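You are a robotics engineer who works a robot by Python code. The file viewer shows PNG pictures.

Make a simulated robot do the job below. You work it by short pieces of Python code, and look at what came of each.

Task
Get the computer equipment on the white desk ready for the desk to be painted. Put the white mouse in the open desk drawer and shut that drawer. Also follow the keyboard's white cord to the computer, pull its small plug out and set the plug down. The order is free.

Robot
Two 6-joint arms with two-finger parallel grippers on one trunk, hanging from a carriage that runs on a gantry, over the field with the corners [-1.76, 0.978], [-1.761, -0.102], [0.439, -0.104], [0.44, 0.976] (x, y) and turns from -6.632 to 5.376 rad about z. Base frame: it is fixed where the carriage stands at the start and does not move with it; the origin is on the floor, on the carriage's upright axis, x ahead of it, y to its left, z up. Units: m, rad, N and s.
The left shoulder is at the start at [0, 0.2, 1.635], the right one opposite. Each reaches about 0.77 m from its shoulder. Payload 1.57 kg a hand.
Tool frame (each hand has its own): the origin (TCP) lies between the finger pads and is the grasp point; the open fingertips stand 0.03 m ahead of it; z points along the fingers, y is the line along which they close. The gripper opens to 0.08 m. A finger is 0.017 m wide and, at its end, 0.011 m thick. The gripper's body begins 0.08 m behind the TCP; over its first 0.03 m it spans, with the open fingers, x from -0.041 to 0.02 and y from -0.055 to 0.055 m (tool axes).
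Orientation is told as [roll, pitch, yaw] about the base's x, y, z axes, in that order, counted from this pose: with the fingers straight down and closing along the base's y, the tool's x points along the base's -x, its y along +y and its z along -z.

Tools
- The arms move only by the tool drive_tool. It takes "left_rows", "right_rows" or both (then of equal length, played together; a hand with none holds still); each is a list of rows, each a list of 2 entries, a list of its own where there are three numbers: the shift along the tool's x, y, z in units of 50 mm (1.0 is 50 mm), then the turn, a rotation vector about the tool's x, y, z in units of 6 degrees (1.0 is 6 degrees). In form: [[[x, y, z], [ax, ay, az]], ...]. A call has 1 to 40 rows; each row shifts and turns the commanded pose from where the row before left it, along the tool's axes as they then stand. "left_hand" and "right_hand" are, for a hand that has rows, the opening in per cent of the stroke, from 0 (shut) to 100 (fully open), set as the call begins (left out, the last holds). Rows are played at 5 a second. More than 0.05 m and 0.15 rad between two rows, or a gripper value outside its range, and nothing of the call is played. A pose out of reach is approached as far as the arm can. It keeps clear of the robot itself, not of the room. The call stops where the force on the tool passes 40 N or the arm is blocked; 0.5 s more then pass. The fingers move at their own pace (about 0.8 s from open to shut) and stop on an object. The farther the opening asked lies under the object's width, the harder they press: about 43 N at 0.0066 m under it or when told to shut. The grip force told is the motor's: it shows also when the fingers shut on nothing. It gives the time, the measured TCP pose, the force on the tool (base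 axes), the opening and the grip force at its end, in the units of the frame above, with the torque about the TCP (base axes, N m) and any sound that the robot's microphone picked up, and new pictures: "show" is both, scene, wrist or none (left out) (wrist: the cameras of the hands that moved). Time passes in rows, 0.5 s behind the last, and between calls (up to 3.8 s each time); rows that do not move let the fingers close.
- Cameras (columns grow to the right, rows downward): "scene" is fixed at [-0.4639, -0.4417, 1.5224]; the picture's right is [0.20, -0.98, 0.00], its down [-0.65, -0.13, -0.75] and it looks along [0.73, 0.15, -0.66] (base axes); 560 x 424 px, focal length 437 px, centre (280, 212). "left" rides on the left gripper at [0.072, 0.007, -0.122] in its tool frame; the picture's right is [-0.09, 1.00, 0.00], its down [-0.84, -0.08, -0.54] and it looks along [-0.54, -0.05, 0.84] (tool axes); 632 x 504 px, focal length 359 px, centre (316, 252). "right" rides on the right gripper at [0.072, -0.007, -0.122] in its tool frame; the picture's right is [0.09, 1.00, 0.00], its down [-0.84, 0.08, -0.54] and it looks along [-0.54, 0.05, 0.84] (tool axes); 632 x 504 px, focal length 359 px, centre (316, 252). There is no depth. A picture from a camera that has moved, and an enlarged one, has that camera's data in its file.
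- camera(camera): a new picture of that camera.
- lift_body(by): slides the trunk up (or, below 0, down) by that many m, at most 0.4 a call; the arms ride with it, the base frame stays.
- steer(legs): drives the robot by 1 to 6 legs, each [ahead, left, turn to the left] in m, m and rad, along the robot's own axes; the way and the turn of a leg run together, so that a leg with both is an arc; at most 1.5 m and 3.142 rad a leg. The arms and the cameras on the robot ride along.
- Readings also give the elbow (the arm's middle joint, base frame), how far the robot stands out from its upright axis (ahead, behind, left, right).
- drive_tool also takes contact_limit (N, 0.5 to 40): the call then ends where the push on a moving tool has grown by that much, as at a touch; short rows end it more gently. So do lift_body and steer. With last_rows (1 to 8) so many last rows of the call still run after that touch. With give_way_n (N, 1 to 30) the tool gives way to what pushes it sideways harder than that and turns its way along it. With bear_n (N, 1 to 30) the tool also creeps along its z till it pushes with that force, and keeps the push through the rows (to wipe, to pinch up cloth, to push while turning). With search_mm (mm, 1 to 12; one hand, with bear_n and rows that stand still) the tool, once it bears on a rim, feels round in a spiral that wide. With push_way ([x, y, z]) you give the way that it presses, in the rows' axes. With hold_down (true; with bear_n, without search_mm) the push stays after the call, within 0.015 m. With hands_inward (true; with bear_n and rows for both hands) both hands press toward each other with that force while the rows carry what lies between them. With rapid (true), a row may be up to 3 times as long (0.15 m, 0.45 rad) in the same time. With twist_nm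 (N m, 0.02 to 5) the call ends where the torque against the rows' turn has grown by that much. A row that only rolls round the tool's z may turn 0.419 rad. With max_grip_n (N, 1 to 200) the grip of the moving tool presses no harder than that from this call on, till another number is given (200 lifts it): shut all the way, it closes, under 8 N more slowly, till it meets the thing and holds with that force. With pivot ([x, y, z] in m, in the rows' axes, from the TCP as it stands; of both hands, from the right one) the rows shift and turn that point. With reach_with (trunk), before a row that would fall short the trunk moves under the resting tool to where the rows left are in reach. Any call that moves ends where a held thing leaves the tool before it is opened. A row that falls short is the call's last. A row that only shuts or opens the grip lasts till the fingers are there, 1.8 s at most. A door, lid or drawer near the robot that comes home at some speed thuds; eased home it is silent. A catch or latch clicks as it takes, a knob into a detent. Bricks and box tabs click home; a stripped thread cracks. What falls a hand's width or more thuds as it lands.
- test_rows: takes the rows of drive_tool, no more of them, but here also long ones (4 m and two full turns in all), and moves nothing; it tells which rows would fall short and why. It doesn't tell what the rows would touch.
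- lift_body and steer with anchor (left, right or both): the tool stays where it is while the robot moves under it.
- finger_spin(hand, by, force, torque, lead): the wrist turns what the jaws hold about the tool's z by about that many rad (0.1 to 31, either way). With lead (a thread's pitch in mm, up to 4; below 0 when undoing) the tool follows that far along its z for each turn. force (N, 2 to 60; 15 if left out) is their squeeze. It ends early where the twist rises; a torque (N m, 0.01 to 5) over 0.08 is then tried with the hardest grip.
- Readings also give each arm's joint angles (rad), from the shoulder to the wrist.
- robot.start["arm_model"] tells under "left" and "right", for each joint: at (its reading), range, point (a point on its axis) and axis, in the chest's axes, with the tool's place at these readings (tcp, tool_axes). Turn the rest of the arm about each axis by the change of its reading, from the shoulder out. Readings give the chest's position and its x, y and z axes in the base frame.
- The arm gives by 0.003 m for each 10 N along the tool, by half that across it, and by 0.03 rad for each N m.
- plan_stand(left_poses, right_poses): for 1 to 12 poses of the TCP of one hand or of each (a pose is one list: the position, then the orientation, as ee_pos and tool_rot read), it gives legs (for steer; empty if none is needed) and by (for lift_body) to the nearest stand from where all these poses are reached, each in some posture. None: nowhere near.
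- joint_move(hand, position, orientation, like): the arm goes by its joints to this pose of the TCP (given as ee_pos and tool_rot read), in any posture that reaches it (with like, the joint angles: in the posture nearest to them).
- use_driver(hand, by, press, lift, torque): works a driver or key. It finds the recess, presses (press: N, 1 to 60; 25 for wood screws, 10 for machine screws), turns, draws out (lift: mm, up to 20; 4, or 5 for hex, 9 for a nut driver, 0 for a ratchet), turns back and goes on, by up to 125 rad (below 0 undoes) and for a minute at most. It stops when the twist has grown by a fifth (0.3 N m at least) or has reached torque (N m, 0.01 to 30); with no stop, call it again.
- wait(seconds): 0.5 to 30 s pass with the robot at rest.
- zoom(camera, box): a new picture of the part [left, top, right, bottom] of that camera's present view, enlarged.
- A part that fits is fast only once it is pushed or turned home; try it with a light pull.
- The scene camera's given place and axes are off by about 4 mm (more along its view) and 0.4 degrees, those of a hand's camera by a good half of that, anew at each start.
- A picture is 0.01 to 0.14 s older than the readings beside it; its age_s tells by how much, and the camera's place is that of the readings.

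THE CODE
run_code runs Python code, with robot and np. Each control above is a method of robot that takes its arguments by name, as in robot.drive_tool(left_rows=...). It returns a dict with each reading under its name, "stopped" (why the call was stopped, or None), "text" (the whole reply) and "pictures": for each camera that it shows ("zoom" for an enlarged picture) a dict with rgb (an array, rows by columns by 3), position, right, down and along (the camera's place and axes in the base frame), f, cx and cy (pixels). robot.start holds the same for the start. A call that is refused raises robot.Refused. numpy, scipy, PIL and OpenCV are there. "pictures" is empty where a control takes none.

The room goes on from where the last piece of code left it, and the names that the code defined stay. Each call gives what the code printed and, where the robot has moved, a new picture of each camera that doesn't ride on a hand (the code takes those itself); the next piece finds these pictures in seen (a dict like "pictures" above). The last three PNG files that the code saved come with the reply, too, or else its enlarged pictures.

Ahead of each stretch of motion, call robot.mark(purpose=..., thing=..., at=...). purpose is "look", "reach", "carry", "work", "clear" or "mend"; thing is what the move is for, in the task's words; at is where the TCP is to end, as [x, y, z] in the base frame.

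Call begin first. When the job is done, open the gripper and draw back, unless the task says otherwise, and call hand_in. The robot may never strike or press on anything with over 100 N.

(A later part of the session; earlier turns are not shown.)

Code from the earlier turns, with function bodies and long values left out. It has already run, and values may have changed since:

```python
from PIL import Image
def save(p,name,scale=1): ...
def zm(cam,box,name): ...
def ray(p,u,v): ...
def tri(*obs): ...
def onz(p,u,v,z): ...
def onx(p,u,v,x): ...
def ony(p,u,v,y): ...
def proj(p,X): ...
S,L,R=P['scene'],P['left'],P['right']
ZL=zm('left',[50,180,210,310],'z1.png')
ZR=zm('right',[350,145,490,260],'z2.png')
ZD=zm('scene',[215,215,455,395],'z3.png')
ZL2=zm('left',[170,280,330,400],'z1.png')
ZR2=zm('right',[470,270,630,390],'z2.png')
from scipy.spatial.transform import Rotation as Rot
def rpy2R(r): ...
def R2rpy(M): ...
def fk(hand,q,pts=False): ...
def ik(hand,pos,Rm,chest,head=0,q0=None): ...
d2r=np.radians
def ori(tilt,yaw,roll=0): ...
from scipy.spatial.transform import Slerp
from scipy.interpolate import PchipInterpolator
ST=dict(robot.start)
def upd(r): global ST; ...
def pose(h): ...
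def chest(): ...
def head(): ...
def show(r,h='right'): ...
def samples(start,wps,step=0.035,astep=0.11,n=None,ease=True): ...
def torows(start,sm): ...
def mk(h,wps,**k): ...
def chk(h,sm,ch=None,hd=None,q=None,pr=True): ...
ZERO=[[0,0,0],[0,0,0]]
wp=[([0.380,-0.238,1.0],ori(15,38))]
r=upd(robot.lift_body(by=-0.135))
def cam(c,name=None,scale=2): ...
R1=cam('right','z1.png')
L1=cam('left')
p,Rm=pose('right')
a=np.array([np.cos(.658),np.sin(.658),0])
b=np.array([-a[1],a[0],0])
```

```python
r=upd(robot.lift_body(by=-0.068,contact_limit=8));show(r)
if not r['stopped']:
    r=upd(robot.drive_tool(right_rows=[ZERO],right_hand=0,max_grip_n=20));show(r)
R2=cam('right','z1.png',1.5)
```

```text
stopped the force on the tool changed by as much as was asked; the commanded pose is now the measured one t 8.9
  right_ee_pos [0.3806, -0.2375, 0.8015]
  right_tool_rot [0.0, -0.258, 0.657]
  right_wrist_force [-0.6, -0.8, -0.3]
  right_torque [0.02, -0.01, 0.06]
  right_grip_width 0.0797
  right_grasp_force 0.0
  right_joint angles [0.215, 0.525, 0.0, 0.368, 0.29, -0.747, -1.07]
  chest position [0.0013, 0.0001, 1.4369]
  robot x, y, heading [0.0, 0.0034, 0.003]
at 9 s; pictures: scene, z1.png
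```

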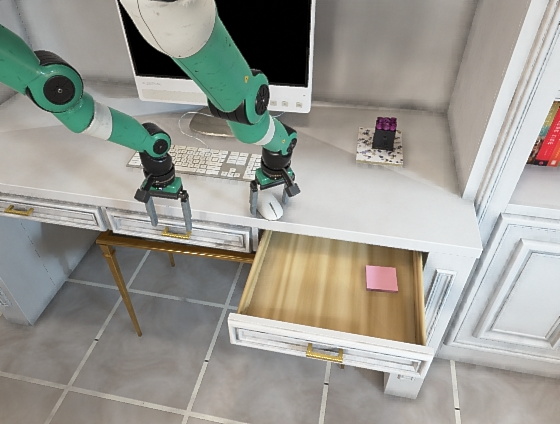

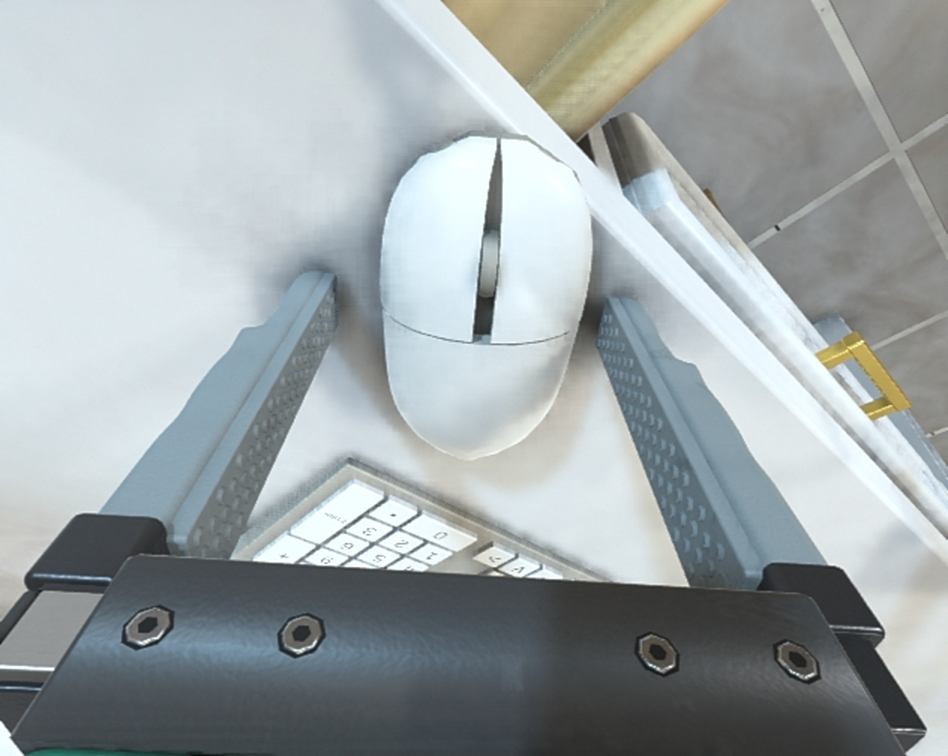

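```python
print(r['text'])
print('kb FR',tri((R1,248,236),(R2,350/1.5,459/1.5),(R,410,285.5)),'slot rear',tri((R2,482/1.5,336/1.5),(R1,323,142),(ZL,217,268)))
r=upd(robot.drive_tool(right_rows=[ZERO],right_hand=0,max_grip_n=20));show(r)
R2=cam('right','z1.png',1.5)
```

```text
time_s: 8.9
left_ee_pos: [0.2752, -0.0074, 0.7929]
left_tool_rot: [0.001, -0.001, 0.001]
left_wrist_force: [0.8, -0.3, 0.5]
left_torque: [0.03, 0.01, 0.03]
left_grip_width: 0.0801
left_grasp_force: 0.1
left_joint angles: [-0.648, 0.557, 0.0, 0.295, 0.0, -0.852, 0.648]
left_elbow: [0.1507, 0.0879, 1.1982]
right_ee_pos: [0.3806, -0.2375, 0.8015]
right_tool_rot: [0.0, -0.258, 0.657]
right_wrist_force: [-0.6, -0.8, -0.3]
right_torque: [0.02, -0.01, 0.06]
right_grip_width: 0.0797
right_grasp_force: 0.0
right_joint angles: [0.215, 0.525, 0.0, 0.368, 0.29, -0.747, -1.07]
right_elbow: [0.1775, -0.2383, 1.1899]
trunk travel left (down, up): [-0.437, 0.199]
robot x, y, heading: [0.0, 0.0034, 0.003]
stands out: [0.424, 0.094, 0.288, 0.331]
chest position: [0.0013, 0.0001, 1.4369]
chest axes: [[1.0, 0.0, 0.0001], [0.0, 1.0, -0.0002], [-0.0001, 0.0002, 1.0]]
stopped: the force on the tool changed by as much as was asked; the commanded pose is now the measured one
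kb FR (array([ 0.4877, -0.2131,  0.7691]), [0.0004, 0.0003, 0.0004]) slot rear (array([ 0.3782, -0.2383,  0.7972]), [0.0021, 0.0007, 0.0027])
stopped None t 10.6
  right_ee_pos [0.3807, -0.2375, 0.8016]
  right_tool_rot [0.0, -0.258, 0.657]
  right_wrist_force [0.2, 0.4, -0.1]
  right_torque [0.01, -0.01, 0.0]
  right_grip_width 0.0587
  right_grasp_force 16.6
  right_joint angles [0.215, 0.531, 0.0, 0.356, 0.295, -0.74, -1.075]
  chest position [0.0012, 0.0003, 1.4371]
  robot x, y, heading [-0.0001, 0.0034, 0.003]
  * left_mean force [0.08, 0.18, 0.04]
  * right_mean force [-0.03, 0.06, 0.17]
  * right joints allow a turn about the tool's z of [4.014, -1.92]
at 11 s; pictures: scene, z1.png
```

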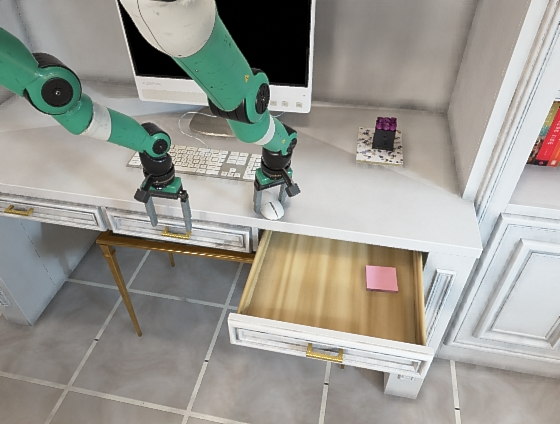

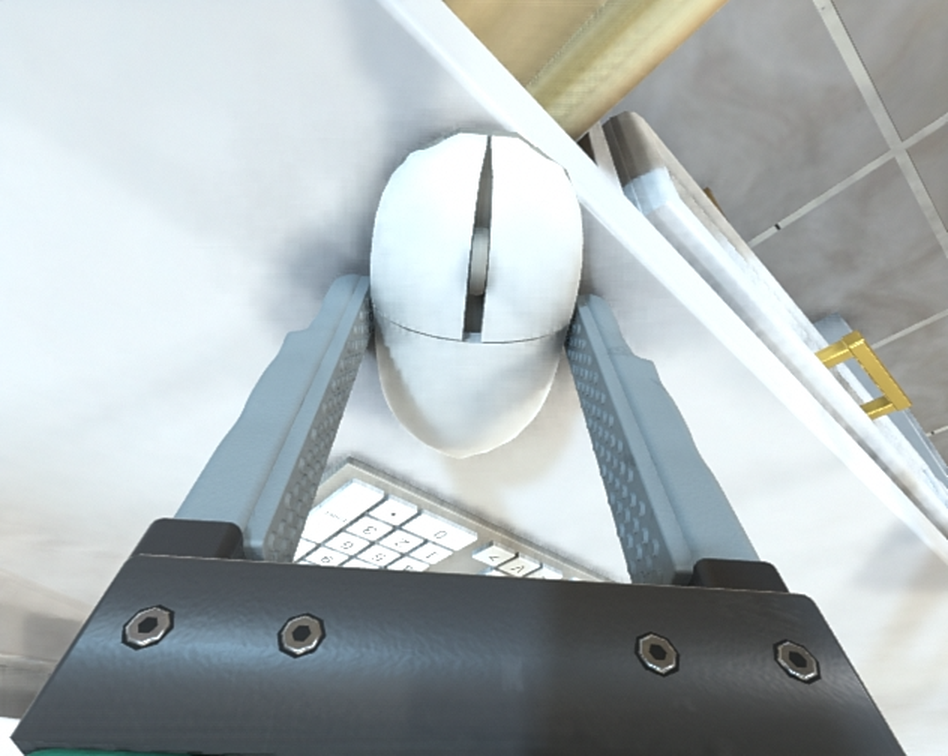

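```python
robot.mark(purpose='carry',thing='white mouse',at=[0.21,-0.37,0.685])
r=upd(robot.lift_body(by=0.04));show(r)
R3=cam('right','z1.png',1)
wp=[([0.27,-0.325,0.825],ori(15,20)),([0.21,-0.37,0.785],ori(15,10))]
o=chk('right',samples(pose('right'),wp))
rows=mk('right',wp);t=robot.test_rows(right_rows=rows)['text'];print(t)
if ST['right_grip_width']>0.05 and 'every row' in t:
    r=upd(robot.drive_tool(right_rows=rows));show(r)
    R4=cam('right','z2.png',2)
```

```text
stopped None t 11.9
  right_ee_pos [0.3808, -0.2378, 0.8418]
  right_tool_rot [-0.003, -0.259, 0.658]
  right_wrist_force [0.0, 0.2, -0.5]
  right_torque [0.01, 0.03, -0.01]
  right_grip_width 0.0587
  right_grasp_force 17.4
  right_joint angles [0.215, 0.524, 0.0, 0.375, 0.291, -0.75, -1.07]
  chest position [-0.0002, -0.0002, 1.4781]
  robot x, y, heading [-0.0001, 0.0034, 0.003]
[ 0.374 -0.244  0.842] [ 0.23  0.45  0.    0.53  0.27 -0.82 -1.04] 0.0
[ 0.353 -0.26   0.841] [ 0.29  0.33  0.    0.73  0.25 -0.91 -1.02] 0.0
[ 0.328 -0.28   0.838] [ 0.37  0.24  0.    0.86  0.25 -0.95 -1.02] 0.0
[ 0.303 -0.299  0.833] [ 0.46  0.17  0.    0.94  0.25 -0.96 -1.03] 0.0
[ 0.279 -0.318  0.827] [ 0.55  0.13  0.    0.97  0.26 -0.95 -1.06] 0.0
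[ 0.256 -0.335  0.82 ] [ 0.65  0.1   0.    0.97  0.27 -0.93 -1.11] 0.0
[ 0.234 -0.352  0.805] [ 0.75  0.11  0.    0.87  0.29 -0.86 -1.18] 0.0
[ 0.216 -0.366  0.79 ] [ 0.84  0.15  0.    0.73  0.33 -0.77 -1.25] 0.0
[ 0.21  -0.37   0.785] [ 0.87  0.17  0.    0.66  0.34 -0.73 -1.29] 0.0
every row is in reach
stopped None t 14.2
  right_ee_pos [0.2088, -0.3671, 0.7841]
  right_tool_rot [0.001, -0.259, 0.173]
  right_wrist_force [1.1, 0.1, -1.4]
  right_torque [-0.01, 0.01, 0.0]
  right_grip_width 0.0587
  right_grasp_force 16.6
  right_joint angles [0.869, 0.162, 0.0, 0.675, 0.337, -0.735, -1.281]
  chest position [-0.0002, -0.0001, 1.4781]
  robot x, y, heading [-0.0001, 0.0034, 0.003]
  * right joints allow a turn about the tool's z of [4.189, -1.745]
at 14 s; pictures: scene, z1.png, z2.png
```

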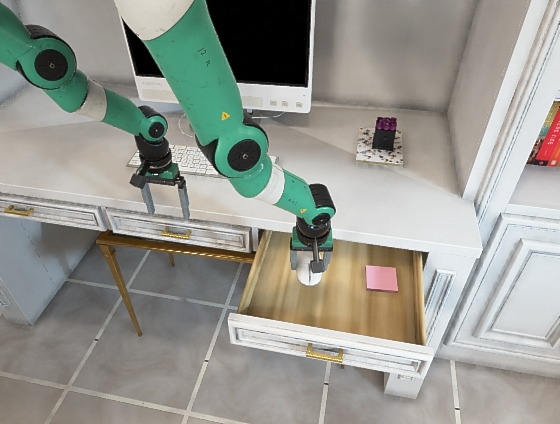

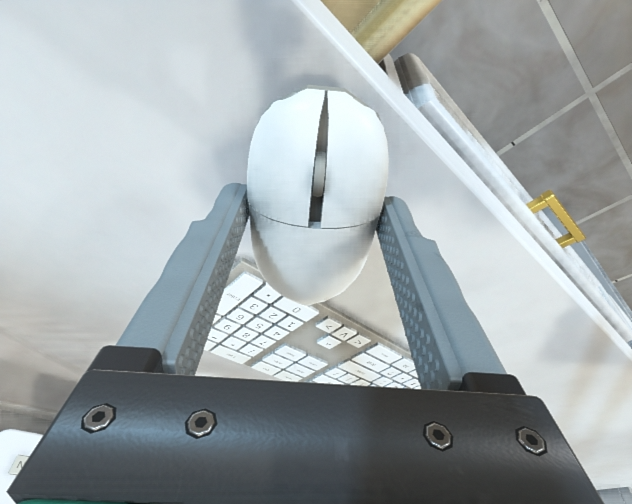

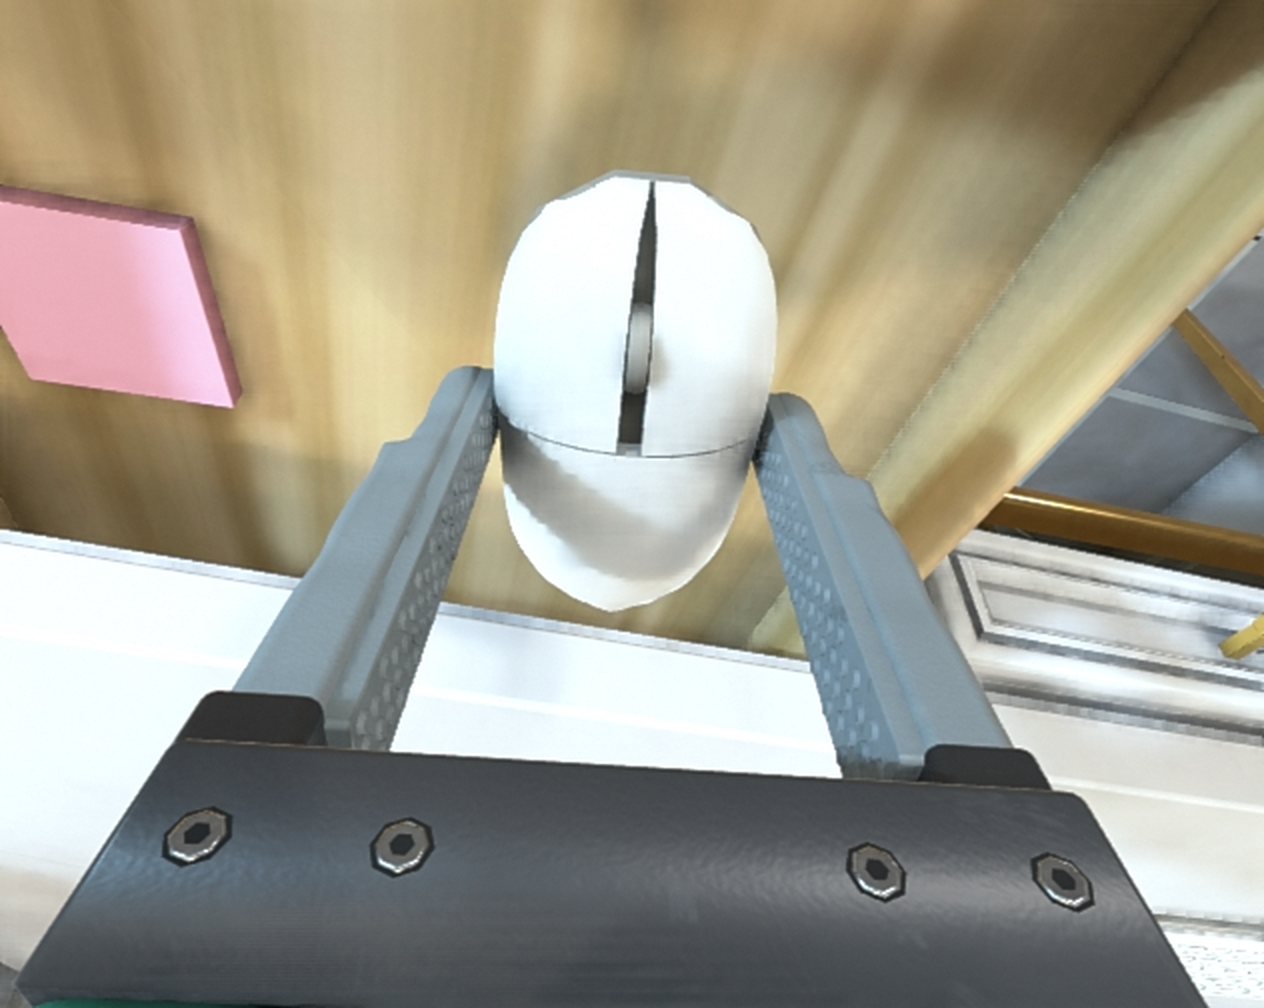

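```python
print('note top',tri((R4,233/2,408/2),(R,180.5,110)),tri((R4,179/2,229/2),(R,167,35)),tri((R4,29/2,378/2),(R,116,109.5)))
print('note top+scene',tri((R4,233/2,408/2),(R,180.5,110),(ZD,352,120)),tri((R4,179/2,229/2),(R,167,35),(ZD,354,172)))
print('note bottom',tri((R4,242/2,390/2),(R,183,109)),tri((R4,192/2,218/2),(R,169.5,35.5)))
L2=cam('left','z1.png',1.5)
print('mid handle',tri((L,369,132),(L1,388,170.5)),tri((L,303,137),(L1,297.5,178)))
```

```text
note top (array([ 0.3349, -0.5041,  0.6611]), [0.0009, 0.0009]) (array([ 0.2587, -0.5108,  0.6599]), [0.0013, 0.0013]) (array([ 0.3413, -0.5805,  0.661 ]), [0.001, 0.001])
note top+scene (array([ 0.338 , -0.5086,  0.6533]), [0.0035, 0.0028, 0.0037]) (array([ 0.2606, -0.5149,  0.6538]), [0.0017, 0.0032, 0.0027])
note bottom (array([ 0.3364, -0.5055,  0.6482]), [0.0011, 0.0011]) (array([ 0.2596, -0.5112,  0.6504]), [0.001, 0.001])
mid handle (array([0.3188, 0.0511, 0.6769]), [0.0007, 0.0007]) (array([ 0.3174, -0.0277,  0.6785]), [0.0004, 0.0004])
at 14 s; pictures: z1.png
```

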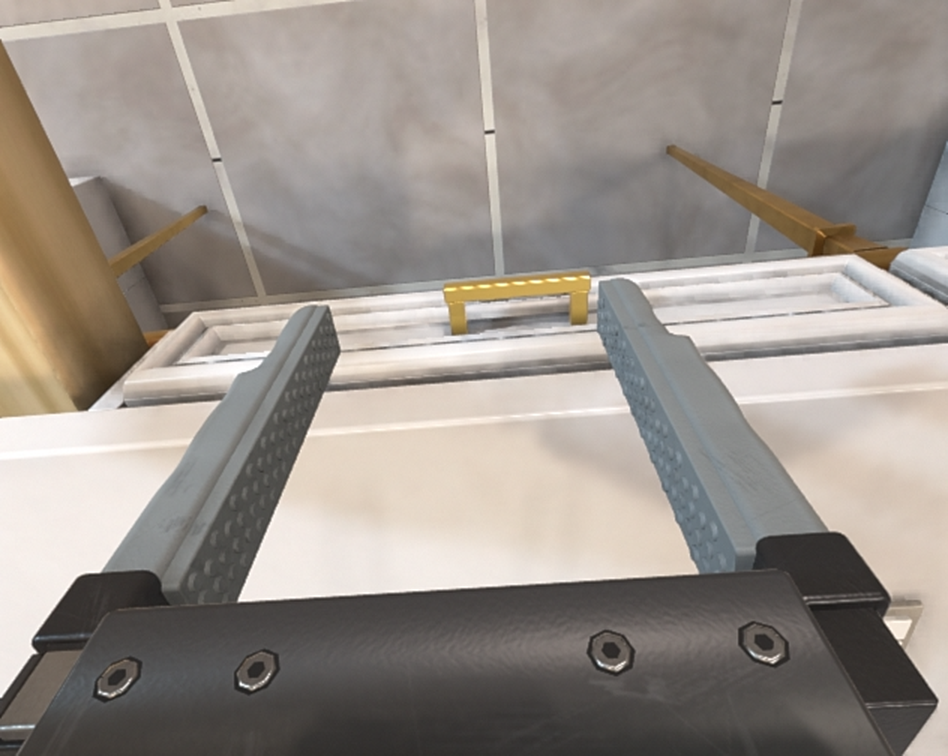

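```python
r=upd(robot.lift_body(by=-0.082));show(r)
r=upd(robot.lift_body(by=-0.028,contact_limit=3));show(r)
R5=cam('right','z1.png',1.5)
```

```text
stopped None t 15.7
  right_ee_pos [0.2082, -0.3676, 0.7013]
  right_tool_rot [0.001, -0.259, 0.173]
  right_wrist_force [0.5, -0.5, -1.7]
  right_torque [-0.02, 0.05, 0.0]
  right_grip_width 0.0587
  right_grasp_force 17.2
  right_joint angles [0.869, 0.166, 0.0, 0.672, 0.337, -0.735, -1.281]
  chest position [0.0014, -0.0012, 1.3958]
  robot x, y, heading [-0.0001, 0.0034, 0.003]
stopped the force on the tool changed by as much as was asked; the commanded pose is now the measured one t 17.7
  right_ee_pos [0.2089, -0.3693, 0.6841]
  right_tool_rot [-0.001, -0.261, 0.173]
  right_wrist_force [0.0, 0.1, 1.7]
  right_torque [-0.09, -0.05, 0.03]
  right_grip_width 0.0587
  right_grasp_force 17.2
  right_joint angles [0.869, 0.166, 0.0, 0.667, 0.339, -0.728, -1.283]
  chest position [-0.0003, 0.001, 1.378]
  robot x, y, heading [-0.0001, 0.0034, 0.003]
at 18 s; pictures: scene, z1.png
```

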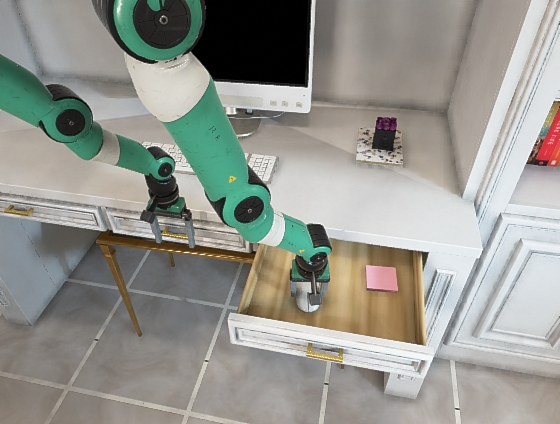

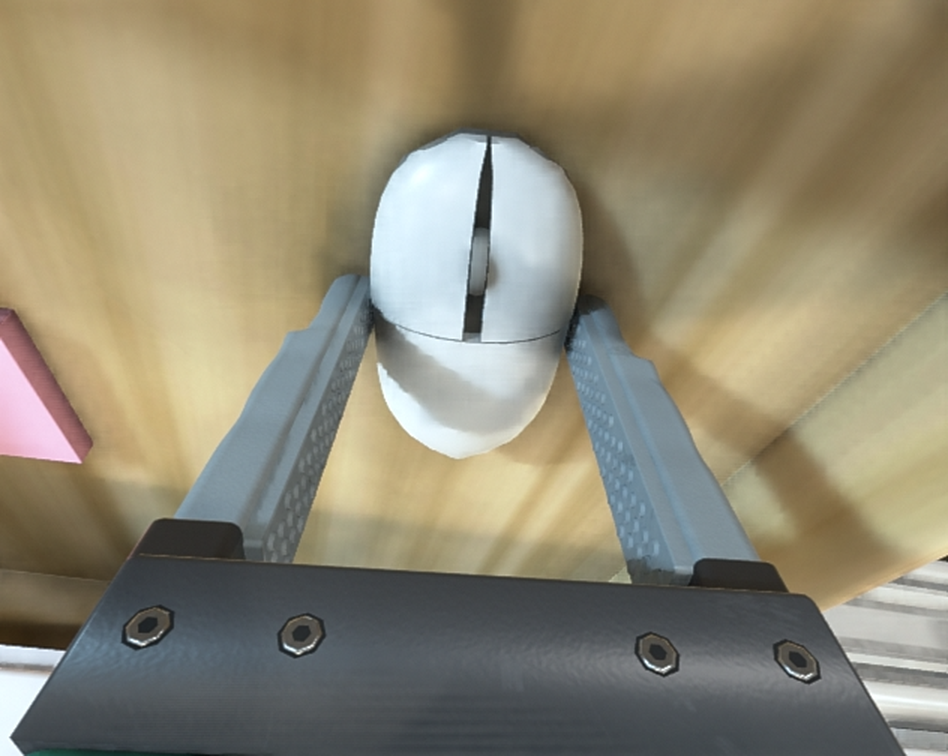

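```python
for h in (1.378,1.35,1.33):
  for ro in (-10,-20,-30):
    for th in (15,25,35):
      out=[]
      for p in [[0.2,-0.38,0.76],[0.06,-0.42,0.775],[0.0,-0.437,0.695],[0.1,-0.437,0.695],[0.2,-0.437,0.695],[0.305,-0.437,0.695]]:
        q,e=ik('right',p,ori(th,0,ro),[0,0,h],0,ST['right_joint angles']); out.append(f"{e:.3f}/{q[5]:.2f}/{q[3]:.2f}/{q[0]:.2f}")
      print(h,ro,th,*out)
print(ori(20,0,-20)[:,2])
```

```text
1.378 -10 15 0.001/-0.96/1.43/0.78 0.025/-0.96/1.54/1.50 0.000/-0.87/0.92/1.85 0.000/-0.73/0.94/1.36 0.000/-0.59/0.70/0.95 0.023/-0.38/0.25/0.67
1.378 -10 25 0.000/-0.83/1.42/0.93 0.032/-0.96/1.48/1.65 0.022/-0.90/0.80/1.87 0.000/-0.75/0.81/1.54 0.000/-0.51/0.64/1.08 0.020/-0.26/0.25/0.74
1.378 -10 35 0.000/-0.76/1.34/1.09 0.044/-0.96/1.37/1.75 0.046/-0.89/0.62/1.87 0.000/-0.78/0.43/1.71 0.002/-0.50/0.25/1.21 0.024/-0.27/0.25/0.81
1.378 -20 15 0.000/-0.82/1.44/0.62 0.000/-0.92/1.61/1.53 0.004/-0.69/0.98/1.87 0.000/-0.50/0.98/1.30 0.000/-0.42/0.75/0.83 0.021/-0.30/0.25/0.58
1.378 -20 25 0.000/-0.60/1.43/0.75 0.005/-0.96/1.53/1.75 0.027/-0.73/0.91/1.87 0.000/-0.54/0.87/1.50 0.000/-0.27/0.70/0.97 0.018/-0.10/0.25/0.64
1.378 -20 35 0.000/-0.45/1.35/0.92 0.021/-0.96/1.41/1.85 0.050/-0.75/0.80/1.87 0.000/-0.68/0.58/1.70 0.000/-0.34/0.42/1.11 0.022/-0.10/0.25/0.71
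1.378 -30 15 0.000/-0.77/1.38/0.43 0.000/-0.63/1.58/1.48 0.008/-0.47/0.94/1.87 0.000/-0.20/0.92/1.19 0.000/-0.32/0.65/0.70 0.026/-0.35/0.25/0.49
1.378 -30 25 0.000/-0.51/1.36/0.52 0.000/-0.77/1.51/1.78 0.030/-0.52/0.88/1.87 0.000/-0.31/0.80/1.43 0.000/-0.08/0.59/0.81 0.024/-0.22/0.25/0.53
1.378 -30 35 0.000/-0.21/1.29/0.66 0.013/-0.86/1.43/1.87 0.051/-0.56/0.79/1.87 0.000/-0.57/0.49/1.67 0.010/-0.19/0.57/0.98 0.028/0.20/0.25/0.59
1.35 -10 15 0.016/-0.96/1.57/0.77 0.038/-0.96/1.68/1.47 0.009/-0.96/1.15/1.84 0.000/-0.89/1.18/1.36 0.000/-0.79/1.01/0.95 0.001/-0.45/0.25/0.68
1.35 -10 25 0.000/-0.94/1.59/0.93 0.043/-0.96/1.63/1.60 0.026/-0.96/1.03/1.87 0.000/-0.90/1.09/1.54 0.000/-0.69/0.98/1.08 0.000/-0.42/0.48/0.75
1.35 -10 35 0.000/-0.86/1.52/1.09 0.054/-0.96/1.56/1.70 0.049/-0.96/0.87/1.87 0.000/-0.96/0.90/1.71 0.000/-0.67/0.85/1.22 0.001/-0.32/0.25/0.84
1.35 -20 15 0.000/-0.94/1.60/0.62 0.008/-0.96/1.75/1.51 0.004/-0.83/1.22/1.87 0.000/-0.65/1.22/1.30 0.000/-0.61/1.05/0.83 0.000/-0.45/0.43/0.57
1.35 -20 25 0.000/-0.72/1.60/0.75 0.015/-0.96/1.68/1.69 0.027/-0.86/1.16/1.87 0.000/-0.68/1.14/1.50 0.000/-0.46/1.02/0.97 0.000/-0.29/0.56/0.64
1.35 -20 35 0.000/-0.56/1.53/0.92 0.030/-0.96/1.58/1.80 0.050/-0.89/1.09/1.87 0.000/-0.79/0.97/1.70 0.000/-0.42/0.90/1.11 0.000/-0.10/0.43/0.72
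1.35 -30 15 0.000/-0.88/1.55/0.43 0.000/-0.74/1.74/1.48 0.008/-0.60/1.20/1.87 0.000/-0.37/1.18/1.19 0.000/-0.48/0.99/0.70 0.004/-0.41/0.25/0.46
1.35 -30 25 0.000/-0.62/1.54/0.52 0.000/-0.86/1.67/1.78 0.030/-0.64/1.15/1.87 0.000/-0.40/1.10/1.43 0.000/-0.24/0.97/0.82 0.000/-0.26/0.25/0.51
1.35 -30 35 0.000/-0.33/1.48/0.66 0.013/-0.94/1.60/1.87 0.051/-0.66/1.09/1.87 0.000/-0.61/0.94/1.67 0.000/-0.12/0.85/0.96 0.004/0.24/0.25/0.58
1.33 -10 15 0.026/-0.96/1.66/0.77 0.047/-0.96/1.78/1.46 0.021/-0.96/1.27/1.81 0.003/-0.96/1.32/1.35 0.000/-0.90/1.17/0.95 0.000/-0.74/0.73/0.68
1.33 -10 25 0.007/-0.96/1.68/0.91 0.051/-0.96/1.74/1.57 0.035/-0.96/1.17/1.87 0.004/-0.96/1.24/1.53 0.000/-0.80/1.15/1.08 0.000/-0.62/0.80/0.75
1.33 -10 35 0.000/-0.93/1.63/1.09 0.061/-0.96/1.67/1.67 0.056/-0.96/1.05/1.87 0.012/-0.96/1.08/1.66 0.000/-0.76/1.05/1.22 0.000/-0.49/0.74/0.84
1.33 -20 15 0.008/-0.96/1.69/0.63 0.016/-0.96/1.83/1.49 0.004/-0.92/1.36/1.87 0.000/-0.74/1.36/1.30 0.000/-0.72/1.21/0.83 0.000/-0.66/0.78/0.57
1.33 -20 25 0.000/-0.81/1.70/0.75 0.022/-0.96/1.78/1.66 0.027/-0.95/1.31/1.87 0.000/-0.76/1.29/1.50 0.000/-0.57/1.19/0.97 0.000/-0.47/0.85/0.64
1.33 -20 35 0.000/-0.63/1.65/0.92 0.035/-0.96/1.69/1.76 0.050/-0.96/1.24/1.87 0.000/-0.87/1.15/1.70 0.000/-0.50/1.10/1.11 0.000/-0.27/0.80/0.72
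1.33 -30 15 0.000/-0.95/1.66/0.43 0.000/-0.81/1.84/1.48 0.008/-0.68/1.35/1.87 0.000/-0.47/1.33/1.19 0.000/-0.59/1.16/0.70 0.000/-0.60/0.69/0.46
1.33 -30 25 0.000/-0.70/1.66/0.52 0.000/-0.92/1.78/1.78 0.030/-0.71/1.31/1.87 0.000/-0.47/1.26/1.43 0.000/-0.35/1.15/0.82 0.000/-0.41/0.76/0.51
1.33 -30 35 0.000/-0.41/1.60/0.66 0.014/-0.96/1.70/1.87 0.051/-0.73/1.25/1.87 0.000/-0.65/1.13/1.67 0.000/-0.18/1.06/0.96 0.000/-0.17/0.71/0.57
[ 0.3214 -0.342  -0.883 ]
at 18 s; pictures: none, as the robot has not moved
```

```python
w1=[([0.200,-0.372,0.735],ori(22,10,-2))]
w2=[([0.15,-0.40,0.782],ori(18,5,-20)),([0.035,-0.43,0.785],ori(9,0,-24)),([-0.005,-0.432,0.727],ori(8,0,-18))]
st=pose('right')
chk('right',samples(st,w1,step=0.02));print();chk('right',samples(w1[0],w2))
rows1=mk('right',w1,step=0.02);rows2=torows(w1[0],samples(w1[0],w2))
t=robot.test_rows(right_rows=rows1+rows2)['text'];print(t)
```

```text
[ 0.207 -0.37   0.694] [ 0.89  0.11  0.    0.8   0.35 -0.79 -1.3 ] 0.0
[ 0.204 -0.371  0.71 ] [ 0.93  0.03  0.    0.98  0.37 -0.88 -1.32] 0.0
[ 0.202 -0.371  0.725] [ 0.97 -0.03  0.    1.12  0.39 -0.95 -1.35] 0.0
[ 0.2   -0.372  0.735] [ 0.99 -0.06  0.    1.18  0.41 -0.96 -1.37] 0.0031

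[ 0.198 -0.374  0.74 ] [ 0.99 -0.08  0.    1.23  0.39 -0.96 -1.34] 0.0031
[ 0.192 -0.38   0.753] [ 0.98 -0.15  0.    1.36  0.33 -0.96 -1.27] 0.0025
[ 0.177 -0.388  0.77 ] [ 0.99 -0.23  0.    1.51  0.25 -0.95 -1.19] 0.0
[ 0.159 -0.396  0.78 ] [ 1.02 -0.3   0.    1.6   0.18 -0.89 -1.15] 0.0
[ 0.135 -0.406  0.783] [ 1.08 -0.33  0.    1.63  0.13 -0.85 -1.17] 0.0
[ 0.099 -0.416  0.784] [ 1.25 -0.35  0.    1.65  0.15 -0.87 -1.32] 0.0
[ 0.061 -0.426  0.785] [ 1.43 -0.36  0.    1.66  0.17 -0.88 -1.5 ] 0.0
[ 0.032 -0.43   0.785] [ 1.57 -0.36  0.    1.66  0.18 -0.89 -1.62] 0.0
[ 0.01  -0.432  0.762] [ 1.7  -0.3   0.    1.54  0.23 -0.91 -1.79] 0.0
[-0.002 -0.432  0.736] [ 1.76 -0.23  0.    1.37  0.26 -0.86 -1.88] 0.0
[-0.005 -0.432  0.727] [ 1.78 -0.2   0.    1.3   0.26 -0.84 -1.91] 0.0
right hand would fall short: row 4 (row 4: joint 5 at its end (1 is at the shoulder); short by 0.006 m and 0.017 rad; another posture of the arm reaches the last pose; with reach_with the robot looks for a place from which the rows are in reach)
at 18 s; pictures: scene
```

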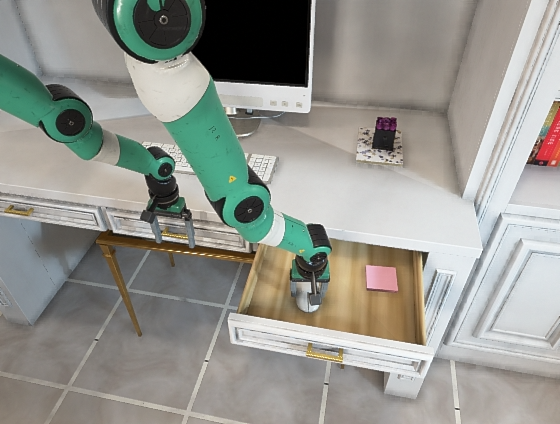

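```python
w1=[([0.200,-0.374,0.74],ori(22,10,-8))]
rows1=mk('right',w1,step=0.02)
t=robot.test_rows(right_rows=rows1+torows(w1[0],samples(w1[0],w2)))['text'];print(t)
if 'every row' in t:
    robot.mark(purpose='clear',thing='white mouse',at=w1[0][0])
    r=upd(robot.drive_tool(right_rows=[ZERO]*3+rows1,right_hand=100));show(r)
    R6=cam('right','z1.png',1)
    robot.mark(purpose='reach',thing='desk drawer',at=[-0.005,-0.432,0.692])
    r=upd(robot.drive_tool(right_rows=mk('right',w2),right_hand=25));show(r)
    R7=cam('right','z2.png',2)
```

```text
every row is in reach
stopped None t 19.8
  right_ee_pos [0.1999, -0.3741, 0.7394]
  right_tool_rot [-0.133, -0.381, 0.169]
  right_wrist_force [0.4, 0.9, 0.5]
  right_torque [0.0, -0.05, -0.01]
  right_grip_width 0.0796
  right_grasp_force 0.1
  right_joint angles [0.951, -0.133, 0.0, 1.283, 0.36, -0.887, -1.285]
  chest position [-0.0004, 0.0011, 1.3781]
  robot x, y, heading [-0.0001, 0.0034, 0.003]
  * right joints allow a turn about the tool's z of [4.189, -1.571]
stopped None t 22.4
  right_ee_pos [-0.0071, -0.4319, 0.7267]
  right_tool_rot [-0.319, -0.145, 0.001]
  right_wrist_force [0.4, 0.1, 0.9]
  right_torque [-0.01, 0.03, 0.01]
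  right_grip_width 0.0318
  right_grasp_force 0.1
  right_joint angles [1.799, -0.204, 0.0, 1.307, 0.278, -0.838, -1.937]
  chest position [-0.0004, 0.0011, 1.3781]
  robot x, y, heading [-0.0001, 0.0034, 0.003]
  * right joints allow a turn about the tool's z of [4.887, -1.047]
at 23 s; pictures: scene, z1.png, z2.png
```

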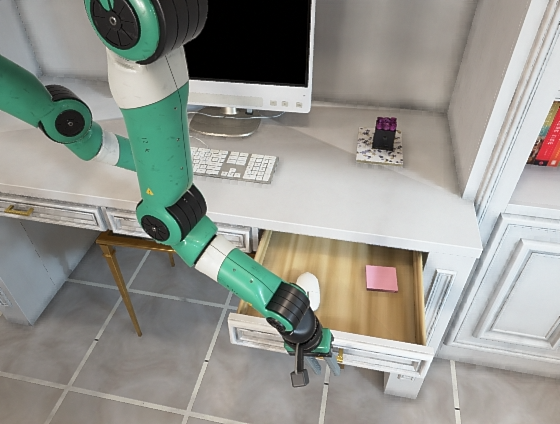

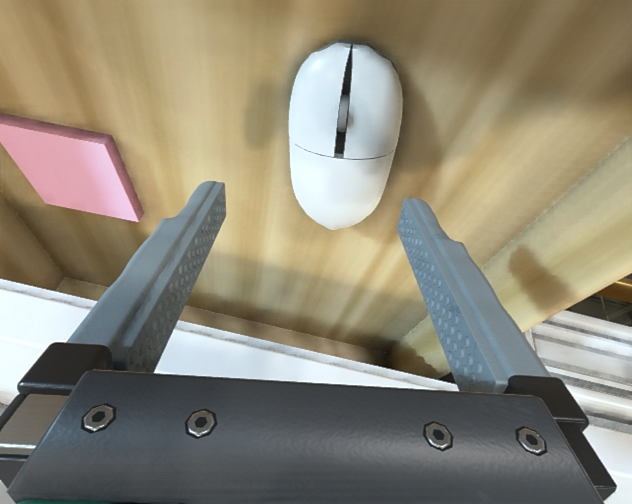

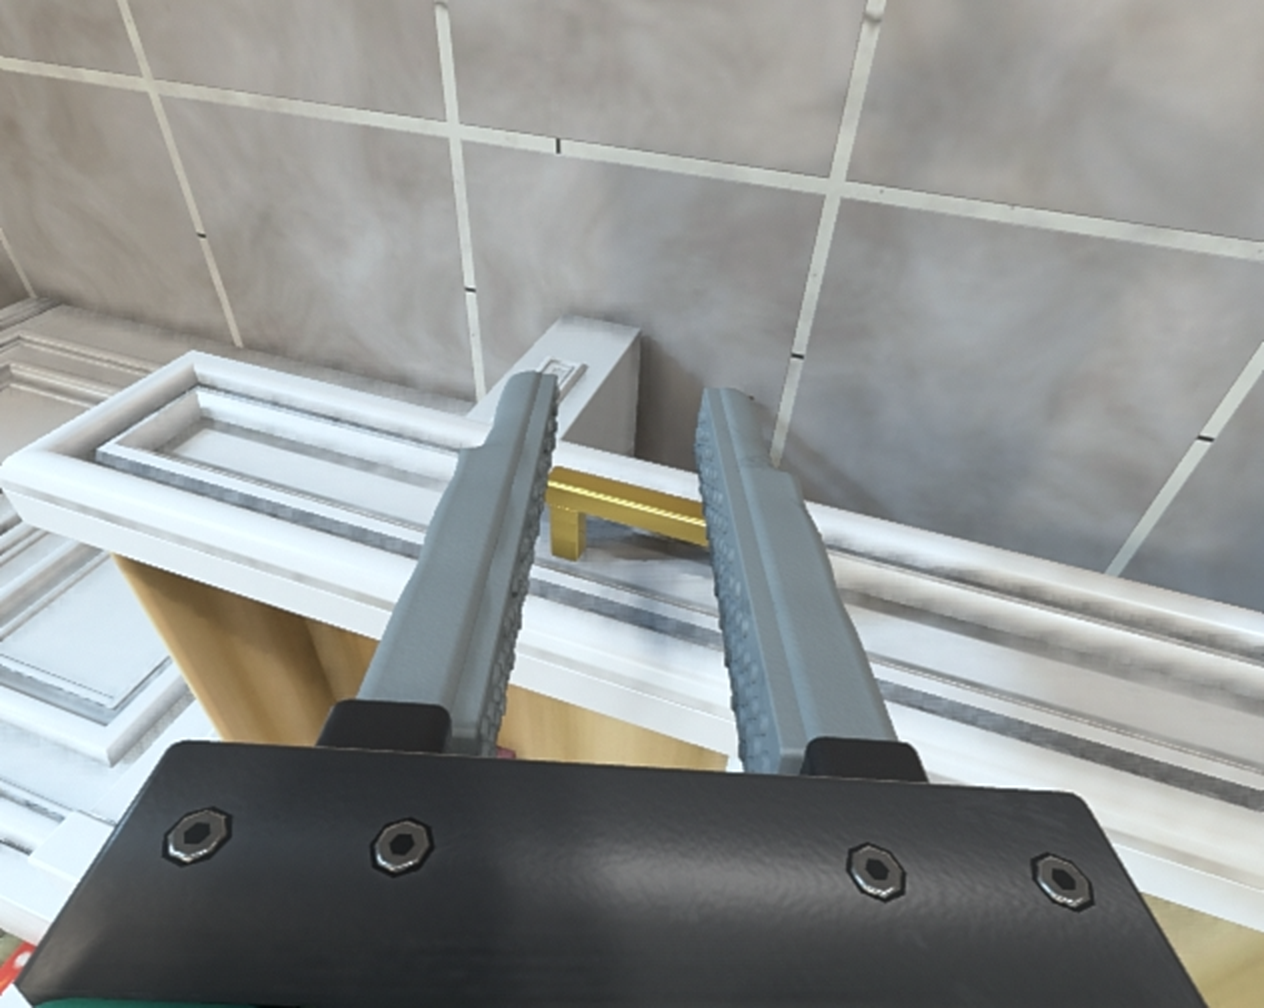

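```python
print('post root',tri((R7,565/2,558/2),(ZD,294,315)))
print('front corner bottom',tri((R7,190/2,350/2),(ZD,487,384)),'top back',tri((R7,25/2,522/2),(ZD,510,312)))
for z in (0.675,0.68,0.685): print(onz(R7,550/2,482/2,z),onz(R7,703/2,522/2,z))
st=(np.array([-0.007,-0.432,0.692]),pose('right')[1])
wp=[([0.03,-0.432,0.690],ori(10,0,-17)),([0.285,-0.432,0.690],ori(16,0,-15)),([0.32,-0.432,0.690],ori(16,0,-15))]
o=chk('right',samples(st,wp,step=0.025),ch=[0,0,1.335])
```

```text
post root (array([ 0.0588, -0.4663,  0.6879]), [0.0045, 0.0045])
front corner bottom (array([ 0.0534, -0.6505,  0.639 ]), [0.003, 0.003]) top back (array([ 0.0778, -0.6525,  0.7228]), [0.0037, 0.0037])
[ 0.0457 -0.4742  0.675 ] [ 0.0458 -0.4248  0.675 ]
[ 0.0412 -0.4718  0.68  ] [ 0.0413 -0.424   0.68  ]
[ 0.0368 -0.4695  0.685 ] [ 0.0369 -0.4232  0.685 ]
[-0.003 -0.432  0.692] [ 1.78 -0.22  0.    1.36  0.27 -0.87 -1.91] 0.0
[ 0.007 -0.432  0.691] [ 1.73 -0.22  0.    1.35  0.26 -0.86 -1.85] 0.0
[ 0.025 -0.432  0.69 ] [ 1.64 -0.22  0.    1.35  0.24 -0.85 -1.75] 0.0
[ 0.048 -0.432  0.69 ] [ 1.52 -0.21  0.    1.34  0.21 -0.84 -1.61] 0.0
[ 0.072 -0.432  0.69 ] [ 1.39 -0.2   0.    1.33  0.18 -0.82 -1.46] 0.0
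[ 0.096 -0.432  0.69 ] [ 1.27 -0.18  0.    1.32  0.14 -0.8  -1.32] 0.0
[ 0.12  -0.432  0.69 ] [ 1.15 -0.16  0.    1.29  0.1  -0.79 -1.18] 0.0
[ 0.144 -0.432  0.69 ] [ 1.05 -0.12  0.    1.26  0.07 -0.78 -1.06] 0.0
[ 0.168 -0.432  0.69 ] [ 0.96 -0.08  0.    1.21  0.03 -0.77 -0.95] 0.0
[ 0.193 -0.432  0.69 ] [ 0.88 -0.03  0.    1.16  0.01 -0.76 -0.86] 0.0
[ 0.217 -0.432  0.69 ] [ 0.81  0.02  0.    1.1  -0.01 -0.75 -0.77] 0.0
[ 0.241 -0.432  0.69 ] [ 0.75  0.08  0.    1.02 -0.03 -0.73 -0.7 ] 0.0
[ 0.265 -0.432  0.69 ] [ 0.7   0.15  0.    0.92 -0.05 -0.7  -0.63] 0.0
[ 0.288 -0.432  0.69 ] [ 0.65  0.23  0.    0.8  -0.07 -0.66 -0.57] 0.0
[ 0.306 -0.432  0.69 ] [ 0.62  0.31  0.    0.68 -0.1  -0.61 -0.51] 0.0
[ 0.316 -0.432  0.69 ] [ 0.6   0.37  0.    0.58 -0.12 -0.57 -0.47] 0.0
[ 0.32  -0.432  0.69 ] [ 0.59  0.39  0.    0.53 -0.13 -0.55 -0.46] 0.0
at 23 s; pictures: none, as the robot has not moved
```

```python
r=upd(robot.lift_body(by=-0.037));show(r)
robot.mark(purpose='work',thing='desk drawer',at=[0.307,-0.432,0.69])
wp=[([0.03,-0.431,0.689],ori(10,0,-17)),([0.283,-0.431,0.689],ori(15,0,-15))]
r=upd(robot.drive_tool(right_rows=mk('right',wp,step=0.02)));show(r)
R8=cam('right','z1.png',1.5)
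```

```text
stopped None t 24.1
  right_ee_pos [-0.006, -0.4304, 0.6897]
  right_tool_rot [-0.319, -0.142, 0.002]
  right_wrist_force [0.0, 0.2, 0.0]
  right_torque [0.02, 0.02, 0.01]
  right_grip_width 0.0196
  right_grasp_force 0.1
  right_joint angles [1.796, -0.206, 0.0, 1.307, 0.278, -0.836, -1.934]
  chest position [0.0005, 0.0004, 1.3403]
  robot x, y, heading [-0.0001, 0.0034, 0.003]
stopped None t 28.2
  right_ee_pos [0.2816, -0.4317, 0.689]
  right_tool_rot [-0.264, -0.257, 0.0]
  right_wrist_force [-2.3, -1.0, -2.3]
  right_torque [-0.02, 0.06, -0.01]
  right_grip_width 0.0196
  right_grasp_force 0.0
  right_joint angles [0.649, 0.25, 0.0, 0.744, -0.101, -0.634, -0.543]
  chest position [-0.0, 0.0004, 1.3403]
  robot x, y, heading [-0.0001, 0.0034, 0.003]
  * right joints allow a turn about the tool's z of [3.491, -2.443]
at 28 s; pictures: scene, z1.png
```

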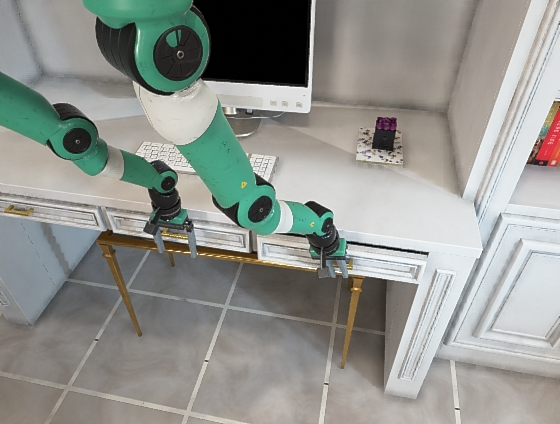

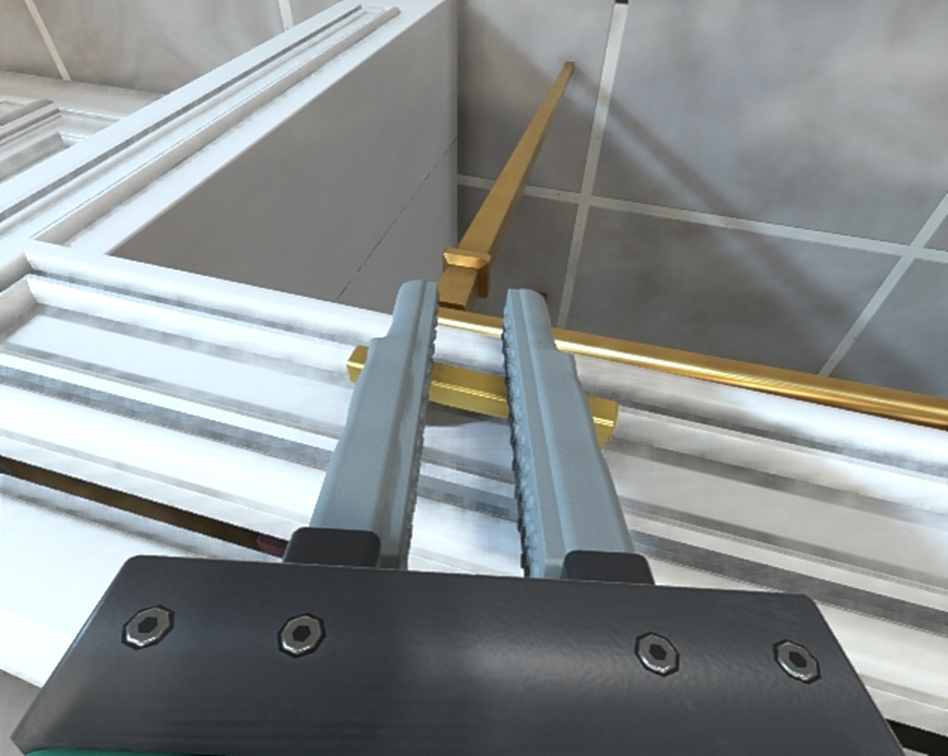

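```python
p,Rm=pose('right')
r=upd(robot.drive_tool(right_rows=mk('right',[([0.322,-0.4317,0.689],Rm)],n=10,ease=False),contact_limit=10));show(r);print(r['text'][-400:])
R9=cam('right','z1.png',1.5)
Zd=zm('scene',[220,200,460,320],'z2.png')
```

```text
stopped stopped in row 8 (right hand): the force on the tool changed by as much as was asked; the commanded pose now lies on the row's line, as far along as the tool got t 30.3
  right_ee_pos [0.3013, -0.4304, 0.6873]
  right_tool_rot [-0.256, -0.256, -0.001]
  right_wrist_force [-4.1, -1.4, -3.9]
  right_torque [-0.01, 0.08, 0.01]
  right_grip_width 0.0196
  right_grasp_force 0.2
  right_joint angles [0.609, 0.356, 0.0, 0.555, -0.133, -0.56, -0.476]
  chest position [0.0003, -0.0002, 1.3402]
  robot x, y, heading [0.0, 0.0034, 0.003]
  * right joints allow a turn about the tool's z of [3.491, -2.443]
  * heard thud
  * stopped in row 8 (right hand) the force on the tool changed by as much as was asked; the commanded pose now lies on the row's line, as far along as the tool got
: [-0.34, 0.296]
robot x, y, heading: [0.0, 0.0034, 0.003]
stands out: [0.325, 0.094, 0.288, 0.459]
chest position: [0.0003, -0.0002, 1.3402]
chest axes: [[1.0, 0.0003, -0.0009], [-0.0003, 1.0, 0.0001], [0.0009, -0.0001, 1.0]]
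heard: thud
stopped in row 8 (right hand): the force on the tool changed by as much as was asked; the commanded pose now lies on the row's line, as far along as the tool got
z2.png (424, 560, 3) {'f': 1019.8, 'cx': 140.0, 'cy': 100.0}
at 30 s; pictures: scene, z1.png, z2.png
```

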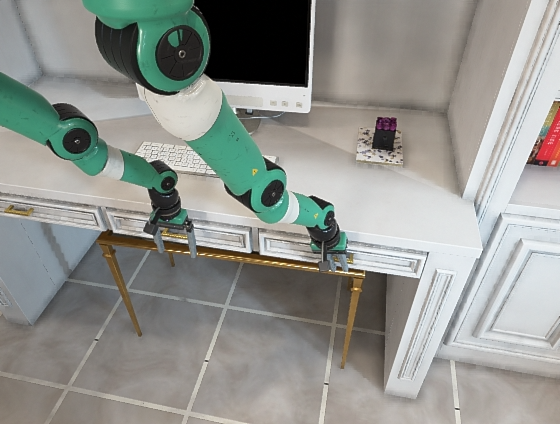

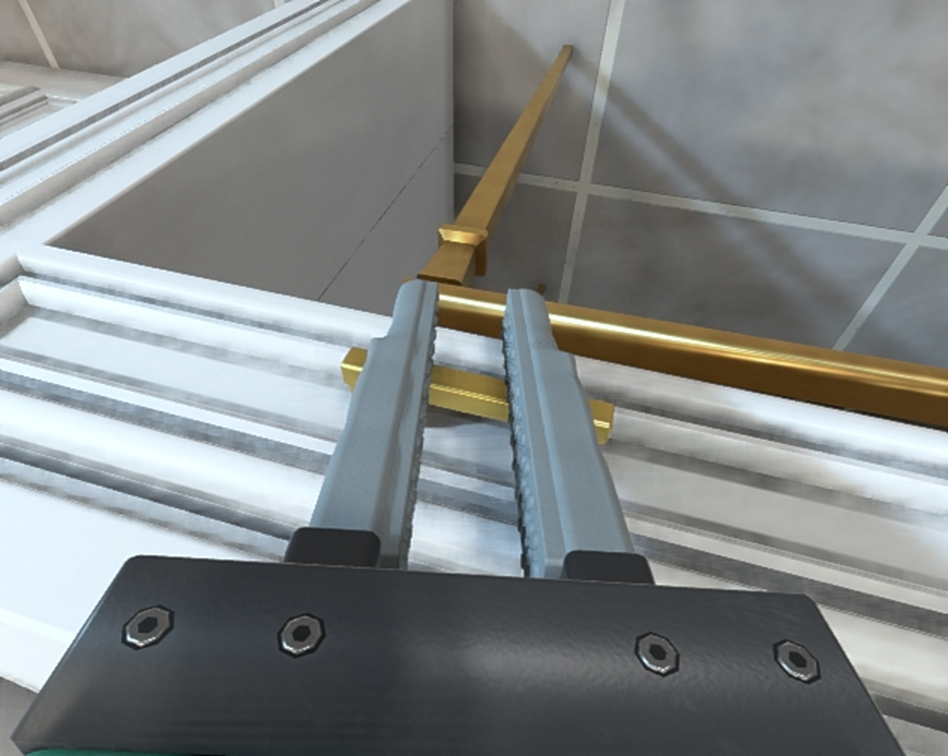

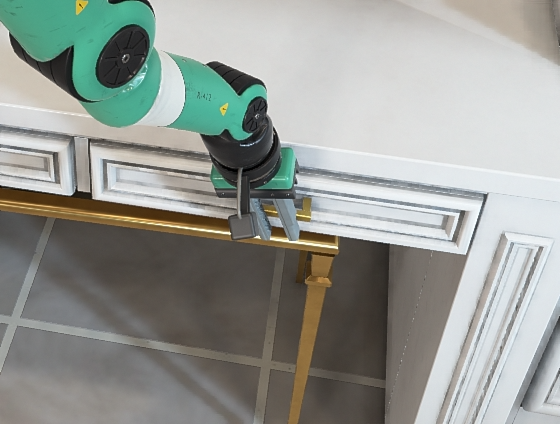

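```python
print('front bottoms',onz(Zd,72,197,0.639),onz(Zd,93,199,0.639),onz(Zd,465,255,0.639),onz(Zd,0,186,0.639))
Zo=zm('scene',[250,75,330,135],'z1.png')
Image.fromarray(R3['rgb'][410:504,0:120]).resize((960,752),Image.LANCZOS).save('z2.png')
Zw=zm('scene',[300,0,560,200],'z3.png')
```

```text
front bottoms [ 0.33   -0.1998  0.639 ] [ 0.3318 -0.2248  0.639 ] [ 0.3311 -0.6514  0.639 ] [ 0.3304 -0.1111  0.639 ]
z1.png (424, 560, 3) {'f': 3059.3, 'cx': 210.0, 'cy': 961.0}
z3.png (424, 560, 3) {'f': 926.5, 'cx': -33.6, 'cy': 449.4}
at 30 s; pictures: z1.png, z2.png, z3.png
```

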